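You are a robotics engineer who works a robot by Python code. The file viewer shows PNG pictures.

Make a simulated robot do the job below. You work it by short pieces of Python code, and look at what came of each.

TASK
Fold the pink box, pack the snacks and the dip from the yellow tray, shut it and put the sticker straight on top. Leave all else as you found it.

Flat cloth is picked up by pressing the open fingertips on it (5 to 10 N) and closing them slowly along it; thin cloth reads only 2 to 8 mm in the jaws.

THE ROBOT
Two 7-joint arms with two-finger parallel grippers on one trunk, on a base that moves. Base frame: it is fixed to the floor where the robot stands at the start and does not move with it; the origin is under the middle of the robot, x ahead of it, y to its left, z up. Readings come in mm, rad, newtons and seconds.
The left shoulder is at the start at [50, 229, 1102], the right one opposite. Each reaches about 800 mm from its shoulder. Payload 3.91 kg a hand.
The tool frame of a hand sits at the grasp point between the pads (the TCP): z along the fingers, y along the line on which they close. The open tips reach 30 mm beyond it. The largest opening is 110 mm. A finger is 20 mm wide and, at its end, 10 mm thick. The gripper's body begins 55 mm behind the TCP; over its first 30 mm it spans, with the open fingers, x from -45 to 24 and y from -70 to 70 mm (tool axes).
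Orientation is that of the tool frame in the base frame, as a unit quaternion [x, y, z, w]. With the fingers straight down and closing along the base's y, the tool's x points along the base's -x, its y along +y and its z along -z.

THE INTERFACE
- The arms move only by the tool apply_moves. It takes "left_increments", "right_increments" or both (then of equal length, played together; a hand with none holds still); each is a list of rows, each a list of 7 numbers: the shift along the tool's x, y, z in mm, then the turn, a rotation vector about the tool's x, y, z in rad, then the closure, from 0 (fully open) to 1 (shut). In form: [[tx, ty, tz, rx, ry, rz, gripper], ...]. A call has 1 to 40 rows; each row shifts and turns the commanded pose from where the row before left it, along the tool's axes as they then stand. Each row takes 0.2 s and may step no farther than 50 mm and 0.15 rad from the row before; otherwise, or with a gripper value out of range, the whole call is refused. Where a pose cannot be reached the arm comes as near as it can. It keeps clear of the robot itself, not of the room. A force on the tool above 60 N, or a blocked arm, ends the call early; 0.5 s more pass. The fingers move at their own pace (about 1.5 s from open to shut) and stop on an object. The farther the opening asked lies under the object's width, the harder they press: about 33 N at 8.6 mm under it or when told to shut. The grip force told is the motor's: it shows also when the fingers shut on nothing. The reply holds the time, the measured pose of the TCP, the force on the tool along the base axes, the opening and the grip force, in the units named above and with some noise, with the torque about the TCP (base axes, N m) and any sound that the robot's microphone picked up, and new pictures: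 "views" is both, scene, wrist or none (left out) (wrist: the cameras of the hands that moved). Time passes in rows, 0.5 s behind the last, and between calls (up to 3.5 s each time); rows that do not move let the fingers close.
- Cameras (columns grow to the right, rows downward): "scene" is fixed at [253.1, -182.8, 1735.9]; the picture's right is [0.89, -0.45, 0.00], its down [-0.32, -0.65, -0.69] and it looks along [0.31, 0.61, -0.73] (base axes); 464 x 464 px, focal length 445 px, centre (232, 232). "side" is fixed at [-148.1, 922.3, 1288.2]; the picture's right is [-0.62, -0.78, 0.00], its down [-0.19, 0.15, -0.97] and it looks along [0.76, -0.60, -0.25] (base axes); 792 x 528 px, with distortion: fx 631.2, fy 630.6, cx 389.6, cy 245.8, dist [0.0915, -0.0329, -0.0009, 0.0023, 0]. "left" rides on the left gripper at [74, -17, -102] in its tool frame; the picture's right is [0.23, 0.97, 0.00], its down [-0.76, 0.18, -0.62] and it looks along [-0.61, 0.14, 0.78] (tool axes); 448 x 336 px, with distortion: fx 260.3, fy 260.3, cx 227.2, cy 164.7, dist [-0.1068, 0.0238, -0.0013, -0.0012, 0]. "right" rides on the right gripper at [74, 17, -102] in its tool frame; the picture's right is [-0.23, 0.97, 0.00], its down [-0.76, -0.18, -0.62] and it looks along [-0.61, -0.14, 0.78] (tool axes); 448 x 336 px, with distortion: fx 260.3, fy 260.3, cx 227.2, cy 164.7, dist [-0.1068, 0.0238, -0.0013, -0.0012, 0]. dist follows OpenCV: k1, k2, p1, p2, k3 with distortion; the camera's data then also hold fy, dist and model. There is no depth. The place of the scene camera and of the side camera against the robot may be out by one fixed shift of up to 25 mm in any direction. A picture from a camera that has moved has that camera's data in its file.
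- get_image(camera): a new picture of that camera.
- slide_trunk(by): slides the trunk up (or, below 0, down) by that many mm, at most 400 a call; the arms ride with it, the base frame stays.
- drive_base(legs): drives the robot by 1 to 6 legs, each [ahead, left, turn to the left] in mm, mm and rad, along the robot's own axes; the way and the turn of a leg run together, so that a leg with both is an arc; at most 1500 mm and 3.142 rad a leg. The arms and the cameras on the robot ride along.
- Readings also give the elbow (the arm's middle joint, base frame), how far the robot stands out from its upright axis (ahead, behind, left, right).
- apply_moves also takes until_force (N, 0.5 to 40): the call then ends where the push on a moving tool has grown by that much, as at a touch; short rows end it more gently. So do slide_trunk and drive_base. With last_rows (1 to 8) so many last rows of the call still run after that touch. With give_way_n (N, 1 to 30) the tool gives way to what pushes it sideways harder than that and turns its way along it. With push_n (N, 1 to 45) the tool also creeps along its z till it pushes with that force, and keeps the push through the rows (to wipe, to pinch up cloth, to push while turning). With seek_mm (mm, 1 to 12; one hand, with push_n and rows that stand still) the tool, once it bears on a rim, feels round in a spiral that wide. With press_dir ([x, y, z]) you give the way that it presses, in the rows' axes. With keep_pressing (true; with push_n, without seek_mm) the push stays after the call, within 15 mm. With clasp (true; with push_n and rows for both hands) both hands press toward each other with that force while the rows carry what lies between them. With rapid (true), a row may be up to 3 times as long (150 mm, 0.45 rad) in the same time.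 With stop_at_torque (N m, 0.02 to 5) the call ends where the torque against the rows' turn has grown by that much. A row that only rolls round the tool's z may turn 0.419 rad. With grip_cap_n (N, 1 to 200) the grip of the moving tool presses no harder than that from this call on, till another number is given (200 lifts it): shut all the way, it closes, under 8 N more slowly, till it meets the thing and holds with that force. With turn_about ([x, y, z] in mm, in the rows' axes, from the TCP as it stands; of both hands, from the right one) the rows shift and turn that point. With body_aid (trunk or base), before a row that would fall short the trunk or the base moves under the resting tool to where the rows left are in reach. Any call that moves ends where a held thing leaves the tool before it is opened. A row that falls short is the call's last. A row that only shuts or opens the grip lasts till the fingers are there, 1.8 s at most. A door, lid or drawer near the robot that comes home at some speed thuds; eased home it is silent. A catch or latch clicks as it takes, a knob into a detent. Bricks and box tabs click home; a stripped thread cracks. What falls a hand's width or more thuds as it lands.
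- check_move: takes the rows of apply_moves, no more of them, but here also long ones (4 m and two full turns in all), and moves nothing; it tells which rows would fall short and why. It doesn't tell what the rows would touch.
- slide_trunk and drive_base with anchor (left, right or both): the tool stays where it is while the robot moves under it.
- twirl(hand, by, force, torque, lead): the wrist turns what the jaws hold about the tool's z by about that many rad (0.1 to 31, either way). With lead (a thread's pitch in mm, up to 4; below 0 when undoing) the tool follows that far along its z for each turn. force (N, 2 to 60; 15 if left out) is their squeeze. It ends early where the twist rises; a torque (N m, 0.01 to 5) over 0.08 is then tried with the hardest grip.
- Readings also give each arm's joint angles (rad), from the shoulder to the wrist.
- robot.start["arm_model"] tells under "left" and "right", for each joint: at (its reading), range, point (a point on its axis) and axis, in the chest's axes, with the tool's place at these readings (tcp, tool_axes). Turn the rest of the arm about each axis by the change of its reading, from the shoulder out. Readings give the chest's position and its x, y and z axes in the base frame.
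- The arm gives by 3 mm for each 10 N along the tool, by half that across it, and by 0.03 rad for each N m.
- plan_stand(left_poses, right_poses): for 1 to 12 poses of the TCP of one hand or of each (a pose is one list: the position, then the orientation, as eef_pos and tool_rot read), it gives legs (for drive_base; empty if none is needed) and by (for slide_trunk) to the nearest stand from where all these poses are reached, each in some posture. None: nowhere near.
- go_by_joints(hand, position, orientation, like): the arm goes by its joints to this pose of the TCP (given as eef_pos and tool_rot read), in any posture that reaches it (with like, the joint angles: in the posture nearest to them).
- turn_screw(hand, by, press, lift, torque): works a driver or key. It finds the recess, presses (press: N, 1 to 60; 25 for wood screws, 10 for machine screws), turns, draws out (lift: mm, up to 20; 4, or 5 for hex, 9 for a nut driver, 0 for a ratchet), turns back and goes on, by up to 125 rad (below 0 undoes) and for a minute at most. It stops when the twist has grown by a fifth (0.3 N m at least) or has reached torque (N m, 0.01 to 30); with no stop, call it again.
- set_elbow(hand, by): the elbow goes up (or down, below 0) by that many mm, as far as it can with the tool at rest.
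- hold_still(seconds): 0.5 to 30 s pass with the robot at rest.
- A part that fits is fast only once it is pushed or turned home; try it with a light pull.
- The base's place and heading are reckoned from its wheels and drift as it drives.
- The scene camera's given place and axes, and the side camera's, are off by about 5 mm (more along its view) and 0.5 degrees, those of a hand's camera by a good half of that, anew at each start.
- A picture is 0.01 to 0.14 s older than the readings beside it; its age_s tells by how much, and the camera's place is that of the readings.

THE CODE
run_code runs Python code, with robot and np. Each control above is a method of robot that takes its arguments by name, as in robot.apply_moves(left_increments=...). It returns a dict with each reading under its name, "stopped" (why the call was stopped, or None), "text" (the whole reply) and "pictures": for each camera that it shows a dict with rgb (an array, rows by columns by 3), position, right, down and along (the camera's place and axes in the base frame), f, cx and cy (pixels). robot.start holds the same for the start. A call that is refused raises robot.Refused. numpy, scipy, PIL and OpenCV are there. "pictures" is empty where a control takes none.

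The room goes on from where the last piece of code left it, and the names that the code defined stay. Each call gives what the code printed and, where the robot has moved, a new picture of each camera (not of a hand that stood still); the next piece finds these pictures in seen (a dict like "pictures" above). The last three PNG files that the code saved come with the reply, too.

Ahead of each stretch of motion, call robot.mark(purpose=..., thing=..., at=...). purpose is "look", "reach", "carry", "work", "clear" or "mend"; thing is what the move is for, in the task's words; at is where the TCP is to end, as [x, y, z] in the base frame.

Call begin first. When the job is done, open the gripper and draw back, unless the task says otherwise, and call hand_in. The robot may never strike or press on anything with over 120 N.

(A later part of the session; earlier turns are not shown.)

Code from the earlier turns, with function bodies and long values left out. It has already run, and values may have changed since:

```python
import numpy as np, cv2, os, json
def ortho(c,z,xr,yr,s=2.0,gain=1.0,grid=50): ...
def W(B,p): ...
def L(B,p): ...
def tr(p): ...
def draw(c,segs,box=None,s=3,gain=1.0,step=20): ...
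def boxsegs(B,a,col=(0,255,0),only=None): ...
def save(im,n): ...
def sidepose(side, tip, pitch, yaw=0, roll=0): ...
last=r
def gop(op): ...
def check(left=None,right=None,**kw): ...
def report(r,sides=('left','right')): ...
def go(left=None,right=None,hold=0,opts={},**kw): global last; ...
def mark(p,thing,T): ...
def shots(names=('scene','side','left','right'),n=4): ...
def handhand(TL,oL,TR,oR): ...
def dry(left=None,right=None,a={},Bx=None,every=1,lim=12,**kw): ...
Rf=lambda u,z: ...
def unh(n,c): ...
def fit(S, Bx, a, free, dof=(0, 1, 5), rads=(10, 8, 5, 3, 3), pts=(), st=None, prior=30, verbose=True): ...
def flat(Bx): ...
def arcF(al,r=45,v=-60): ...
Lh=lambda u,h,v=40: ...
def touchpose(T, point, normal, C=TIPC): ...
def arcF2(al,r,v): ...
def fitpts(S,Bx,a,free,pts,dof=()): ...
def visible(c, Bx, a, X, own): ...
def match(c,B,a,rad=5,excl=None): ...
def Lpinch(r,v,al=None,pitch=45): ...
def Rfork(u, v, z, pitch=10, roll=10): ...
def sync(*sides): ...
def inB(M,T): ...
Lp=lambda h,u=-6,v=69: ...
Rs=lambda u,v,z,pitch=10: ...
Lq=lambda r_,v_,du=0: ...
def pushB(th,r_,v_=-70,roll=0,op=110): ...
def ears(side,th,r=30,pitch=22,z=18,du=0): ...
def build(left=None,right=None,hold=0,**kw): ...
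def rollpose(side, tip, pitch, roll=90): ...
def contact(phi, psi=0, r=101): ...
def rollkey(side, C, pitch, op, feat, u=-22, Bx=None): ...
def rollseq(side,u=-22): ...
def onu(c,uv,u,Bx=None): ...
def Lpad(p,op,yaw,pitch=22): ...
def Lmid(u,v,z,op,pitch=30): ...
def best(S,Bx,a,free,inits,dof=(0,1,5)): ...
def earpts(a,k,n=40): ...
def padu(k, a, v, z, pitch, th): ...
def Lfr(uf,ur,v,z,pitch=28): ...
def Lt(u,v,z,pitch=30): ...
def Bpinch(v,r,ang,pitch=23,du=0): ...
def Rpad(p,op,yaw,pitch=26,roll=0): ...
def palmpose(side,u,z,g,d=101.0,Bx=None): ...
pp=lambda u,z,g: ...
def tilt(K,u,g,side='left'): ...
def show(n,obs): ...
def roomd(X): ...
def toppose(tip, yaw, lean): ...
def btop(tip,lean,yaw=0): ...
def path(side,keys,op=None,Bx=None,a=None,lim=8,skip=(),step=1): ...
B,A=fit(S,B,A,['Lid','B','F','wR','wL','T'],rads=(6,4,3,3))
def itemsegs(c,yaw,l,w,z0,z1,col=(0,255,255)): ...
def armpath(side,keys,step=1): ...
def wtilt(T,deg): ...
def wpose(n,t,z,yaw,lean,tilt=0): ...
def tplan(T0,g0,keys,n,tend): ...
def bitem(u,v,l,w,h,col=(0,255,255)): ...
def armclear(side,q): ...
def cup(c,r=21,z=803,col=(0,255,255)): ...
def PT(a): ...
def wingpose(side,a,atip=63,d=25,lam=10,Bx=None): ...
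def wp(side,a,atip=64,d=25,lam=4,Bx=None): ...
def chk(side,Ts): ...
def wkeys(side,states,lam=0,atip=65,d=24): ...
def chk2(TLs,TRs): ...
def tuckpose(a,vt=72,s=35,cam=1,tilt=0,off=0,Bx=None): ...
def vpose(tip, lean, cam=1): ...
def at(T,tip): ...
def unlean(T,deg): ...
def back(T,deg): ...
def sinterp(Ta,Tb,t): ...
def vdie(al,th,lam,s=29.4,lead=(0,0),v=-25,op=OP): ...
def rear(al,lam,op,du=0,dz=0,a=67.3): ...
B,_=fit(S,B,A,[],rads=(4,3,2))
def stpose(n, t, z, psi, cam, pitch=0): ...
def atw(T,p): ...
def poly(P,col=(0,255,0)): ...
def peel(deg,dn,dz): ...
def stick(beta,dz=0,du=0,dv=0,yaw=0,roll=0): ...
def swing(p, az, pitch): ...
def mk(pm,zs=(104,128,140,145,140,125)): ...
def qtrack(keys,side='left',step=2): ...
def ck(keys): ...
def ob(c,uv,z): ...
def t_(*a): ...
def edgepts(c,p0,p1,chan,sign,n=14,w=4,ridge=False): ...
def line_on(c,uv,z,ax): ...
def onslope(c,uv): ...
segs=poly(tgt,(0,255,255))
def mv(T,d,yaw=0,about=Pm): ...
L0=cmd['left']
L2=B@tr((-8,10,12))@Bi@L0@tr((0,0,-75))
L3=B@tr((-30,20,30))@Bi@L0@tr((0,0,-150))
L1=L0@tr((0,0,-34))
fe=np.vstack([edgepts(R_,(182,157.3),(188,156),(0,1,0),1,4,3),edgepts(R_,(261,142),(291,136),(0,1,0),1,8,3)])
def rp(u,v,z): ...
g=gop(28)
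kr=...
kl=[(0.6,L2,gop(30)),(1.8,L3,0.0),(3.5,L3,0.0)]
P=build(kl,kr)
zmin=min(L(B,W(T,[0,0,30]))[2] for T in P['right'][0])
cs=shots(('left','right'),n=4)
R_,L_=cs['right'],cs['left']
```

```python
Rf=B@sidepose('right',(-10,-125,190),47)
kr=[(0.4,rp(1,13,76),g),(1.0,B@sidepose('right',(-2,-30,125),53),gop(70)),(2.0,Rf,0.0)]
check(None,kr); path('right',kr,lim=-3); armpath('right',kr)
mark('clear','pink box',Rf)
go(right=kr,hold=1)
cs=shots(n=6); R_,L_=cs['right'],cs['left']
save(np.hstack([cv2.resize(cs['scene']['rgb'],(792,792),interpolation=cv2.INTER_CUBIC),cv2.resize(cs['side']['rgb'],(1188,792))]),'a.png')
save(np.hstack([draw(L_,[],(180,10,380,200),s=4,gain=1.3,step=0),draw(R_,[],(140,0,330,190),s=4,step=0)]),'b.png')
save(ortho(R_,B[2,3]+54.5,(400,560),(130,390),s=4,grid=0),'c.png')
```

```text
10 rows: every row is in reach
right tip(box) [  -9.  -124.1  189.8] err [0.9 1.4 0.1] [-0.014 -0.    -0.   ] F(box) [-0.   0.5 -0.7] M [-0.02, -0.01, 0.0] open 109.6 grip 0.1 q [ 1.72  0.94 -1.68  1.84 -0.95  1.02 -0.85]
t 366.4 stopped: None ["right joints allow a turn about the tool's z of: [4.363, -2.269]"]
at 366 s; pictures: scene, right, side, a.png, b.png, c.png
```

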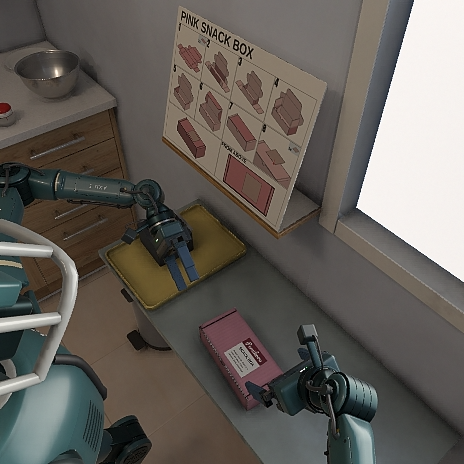

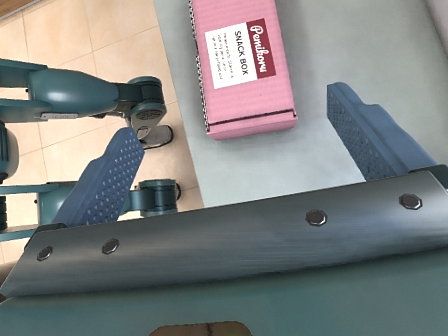

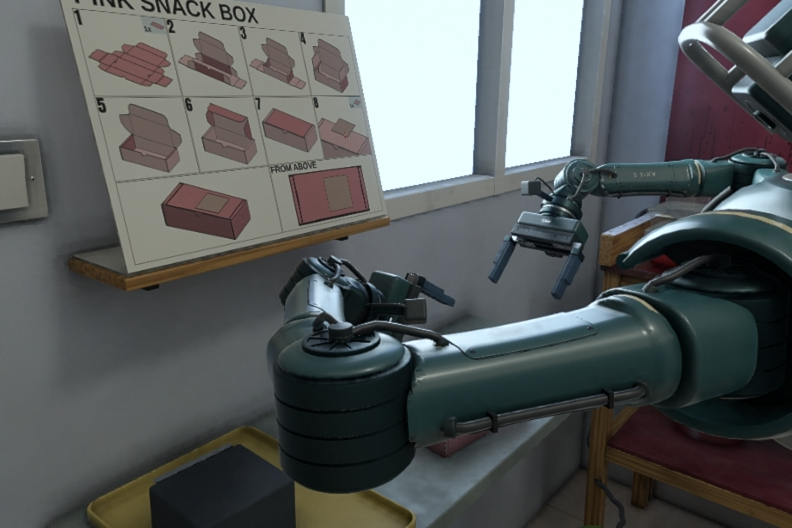

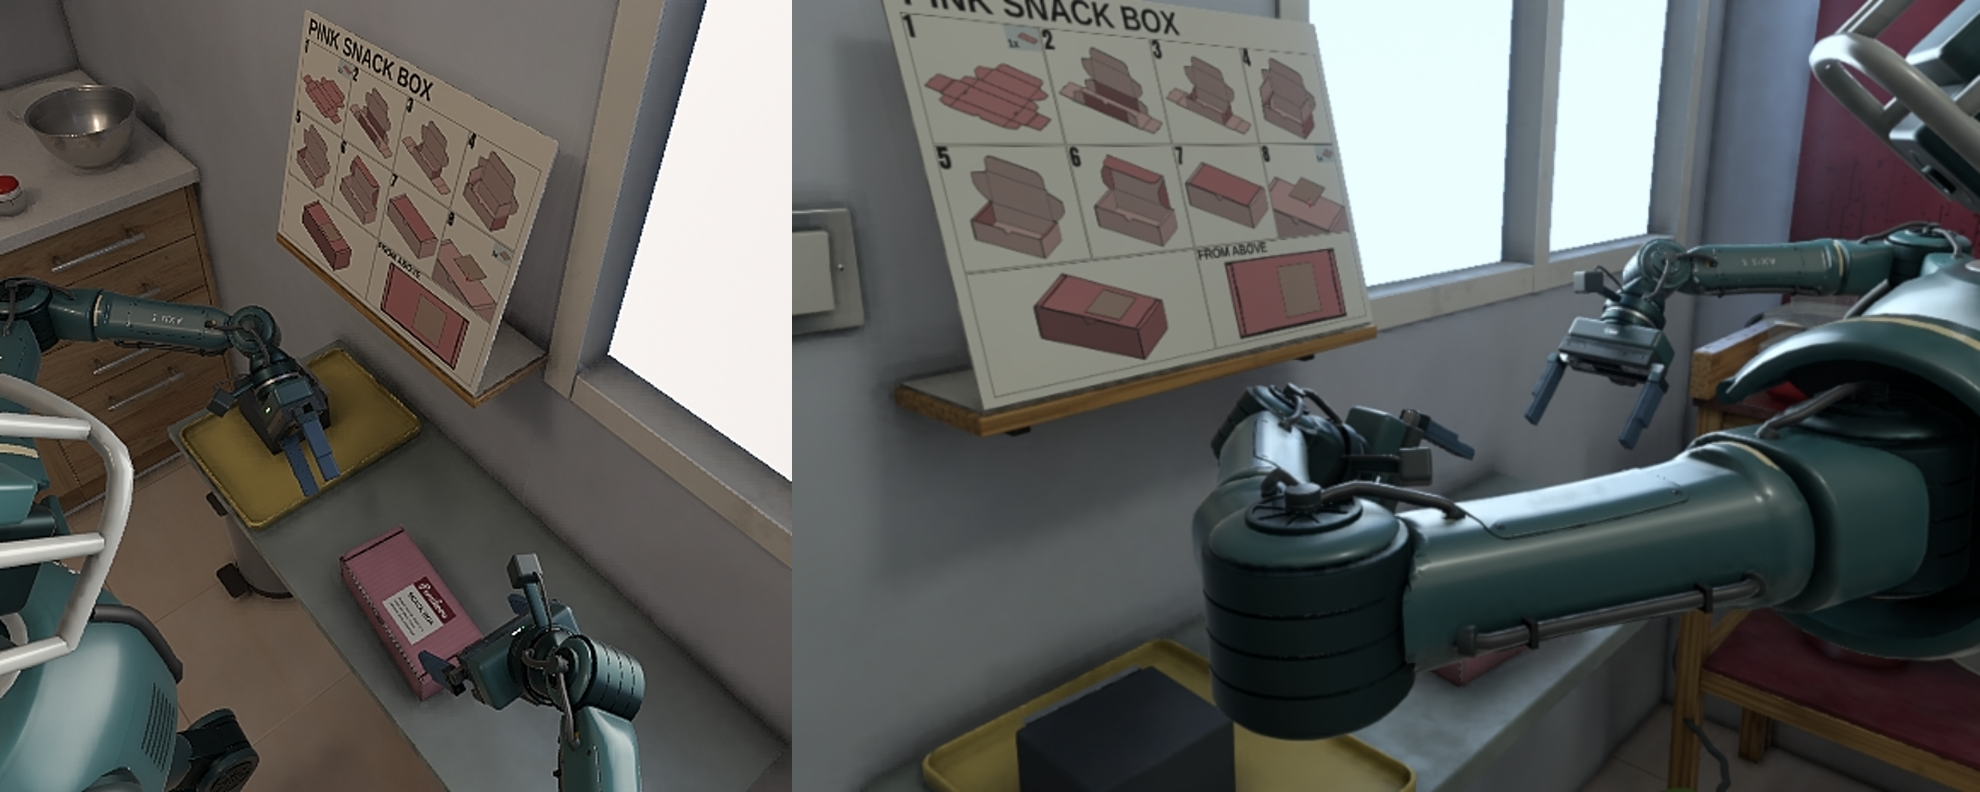

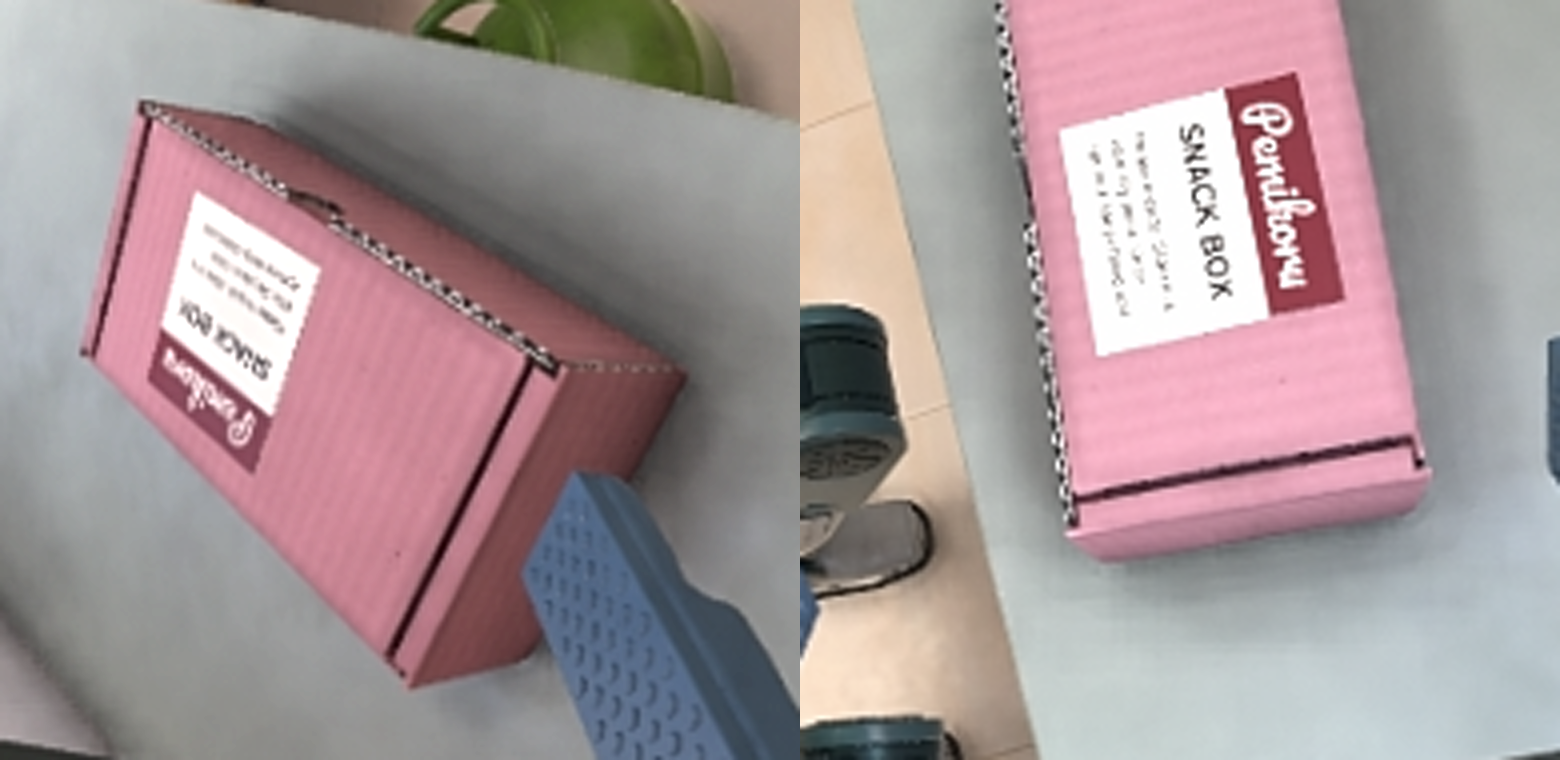

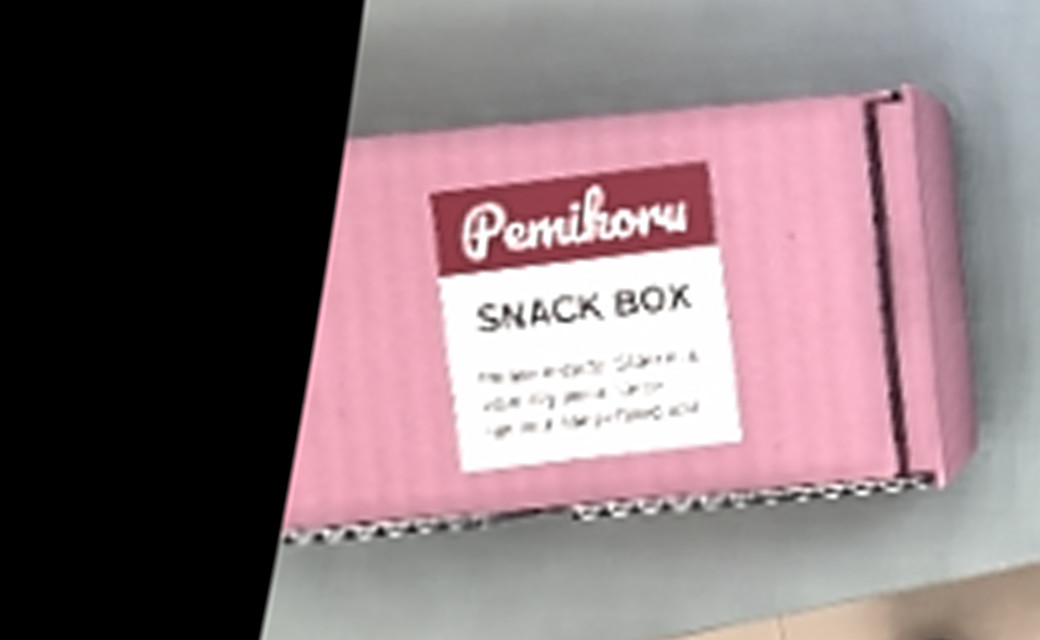

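```python
def P_(x,y): return ((x-800)/4+140-0.4,y/4-0.4)
print('box back',line_on(R_,edgepts(R_,P_(1412,420),P_(1340,15),(1,-1,0),1,20,3),54,'v'))
print('gap right',line_on(R_,edgepts(R_,P_(1090,496),P_(1400,441),(1,1,1),1,14,3,True),54.5,'u'))
print('st front',line_on(R_,edgepts(R_,P_(1095,345),P_(1061,140),(0,1,0),1,14,2.5),54.5,'v'))
print('st back',line_on(R_,edgepts(R_,P_(1342,290),P_(1300,82),(1,1,1),1,14,2.5),54.5,'v'))
print('st right',line_on(R_,edgepts(R_,P_(1108,355),P_(1260,318),(0,1,0),1,14,2.5),54.5,'u'))
print('st left',line_on(R_,edgepts(R_,P_(1070,126),P_(1215,90),(0,1,0),1,14,2.5),54.5,'u'))
s0=robot.start['pictures']; print(list(s0))
a=np.hstack([cv2.resize(s0['scene']['rgb'],None,fx=2,fy=2,interpolation=cv2.INTER_CUBIC),cv2.resize(cs['scene']['rgb'],None,fx=2,fy=2,interpolation=cv2.INTER_CUBIC)])
save(np.clip(a*1.25,0,255).astype(np.uint8),'a.png')
if 'side' in s0: save(np.hstack([s0['side']['rgb'],cs['side']['rgb']]),'b.png')
```

```text
box back {'span': (np.float64(-90.1), np.float64(31.1)), 'mid': np.float64(50.0), 'yaw': np.float64(-1.45), 'sd': np.float64(0.1)}
gap right {'span': (np.float64(-43.3), np.float64(42.7)), 'mid': np.float64(-94.4), 'yaw': np.float64(-1.49), 'sd': np.float64(0.28)}
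st front {'span': (np.float64(-50.7), np.float64(13.1)), 'mid': np.float64(-34.6), 'yaw': np.float64(-0.1), 'sd': np.float64(0.16)}
st back {'span': (np.float64(-50.4), np.float64(13.0)), 'mid': np.float64(35.8), 'yaw': np.float64(0.05), 'sd': np.float64(0.09)}
st right {'span': (np.float64(-31.6), np.float64(12.1)), 'mid': np.float64(-54.1), 'yaw': np.float64(0.2), 'sd': np.float64(0.13)}
st left {'span': (np.float64(-31.0), np.float64(12.2)), 'mid': np.float64(16.5), 'yaw': np.float64(0.26), 'sd': np.float64(0.1)}
['scene', 'right', 'left', 'side']
at 366 s; pictures: a.png, b.png
```

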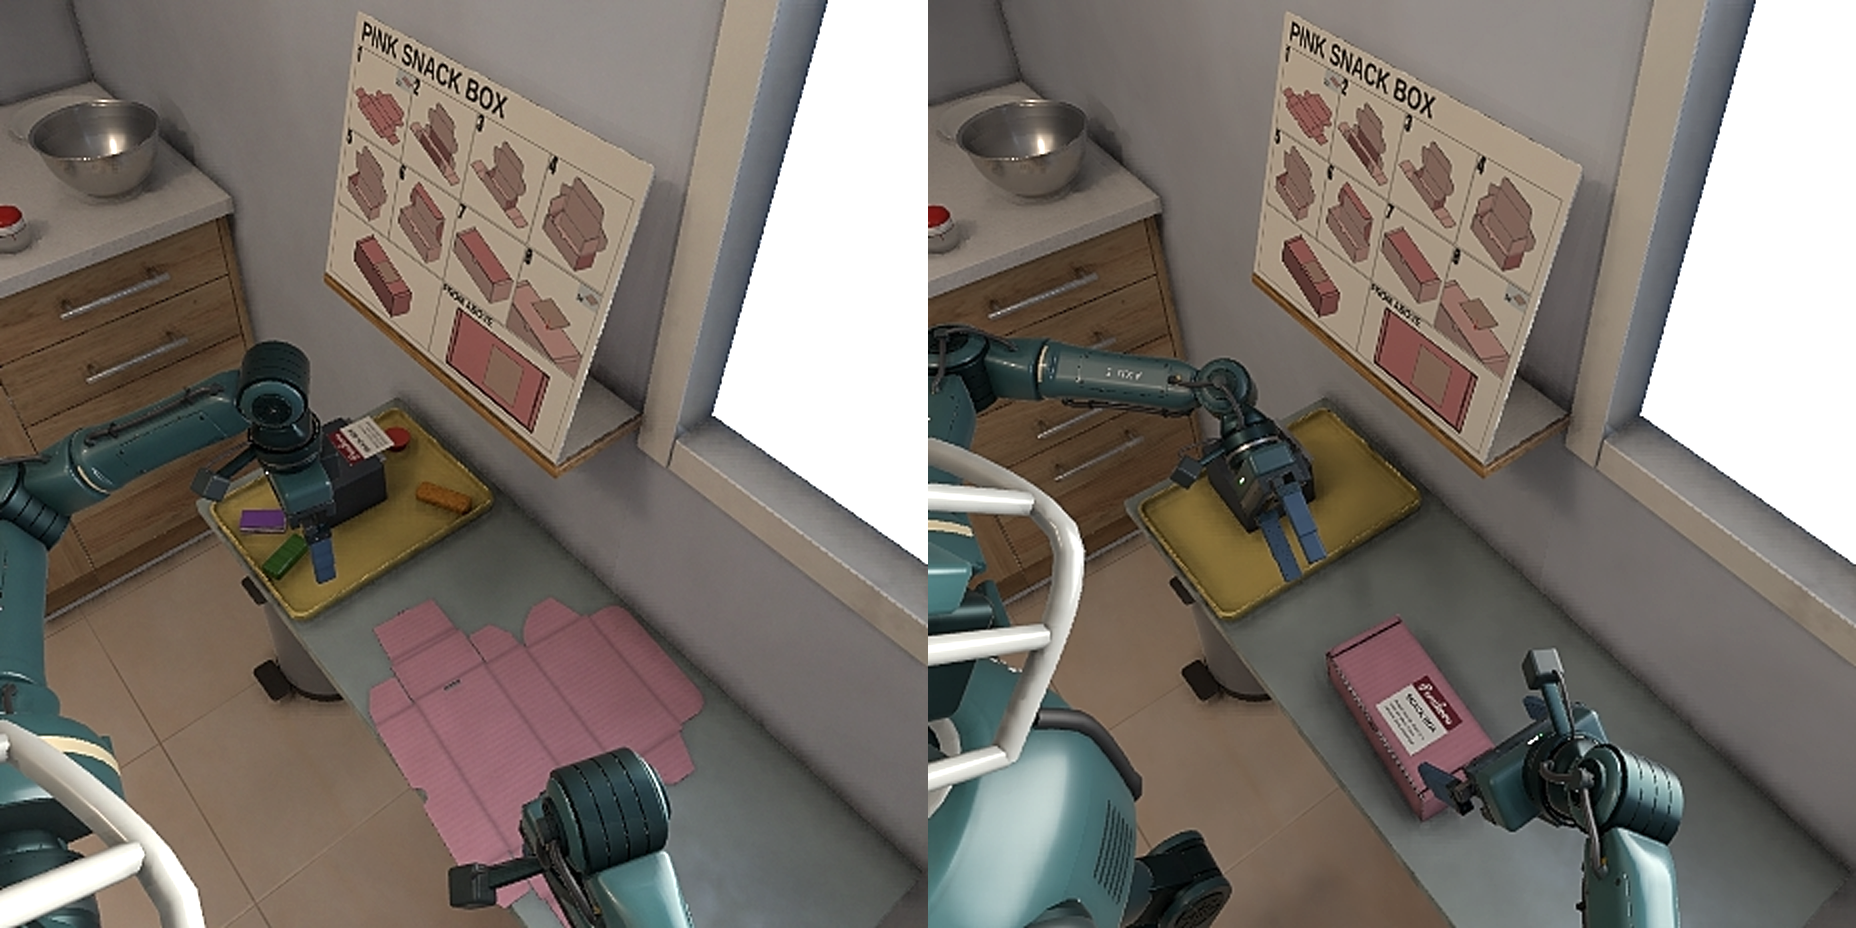

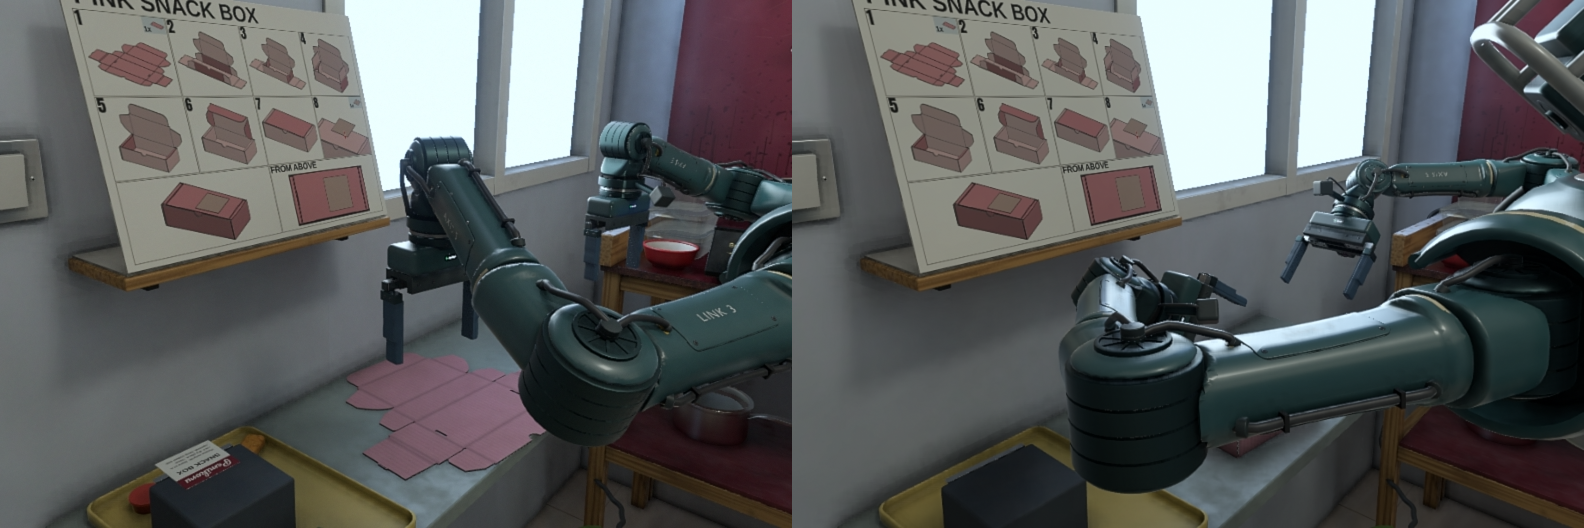

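Request:
hand_in()

```text
Handed in.
```

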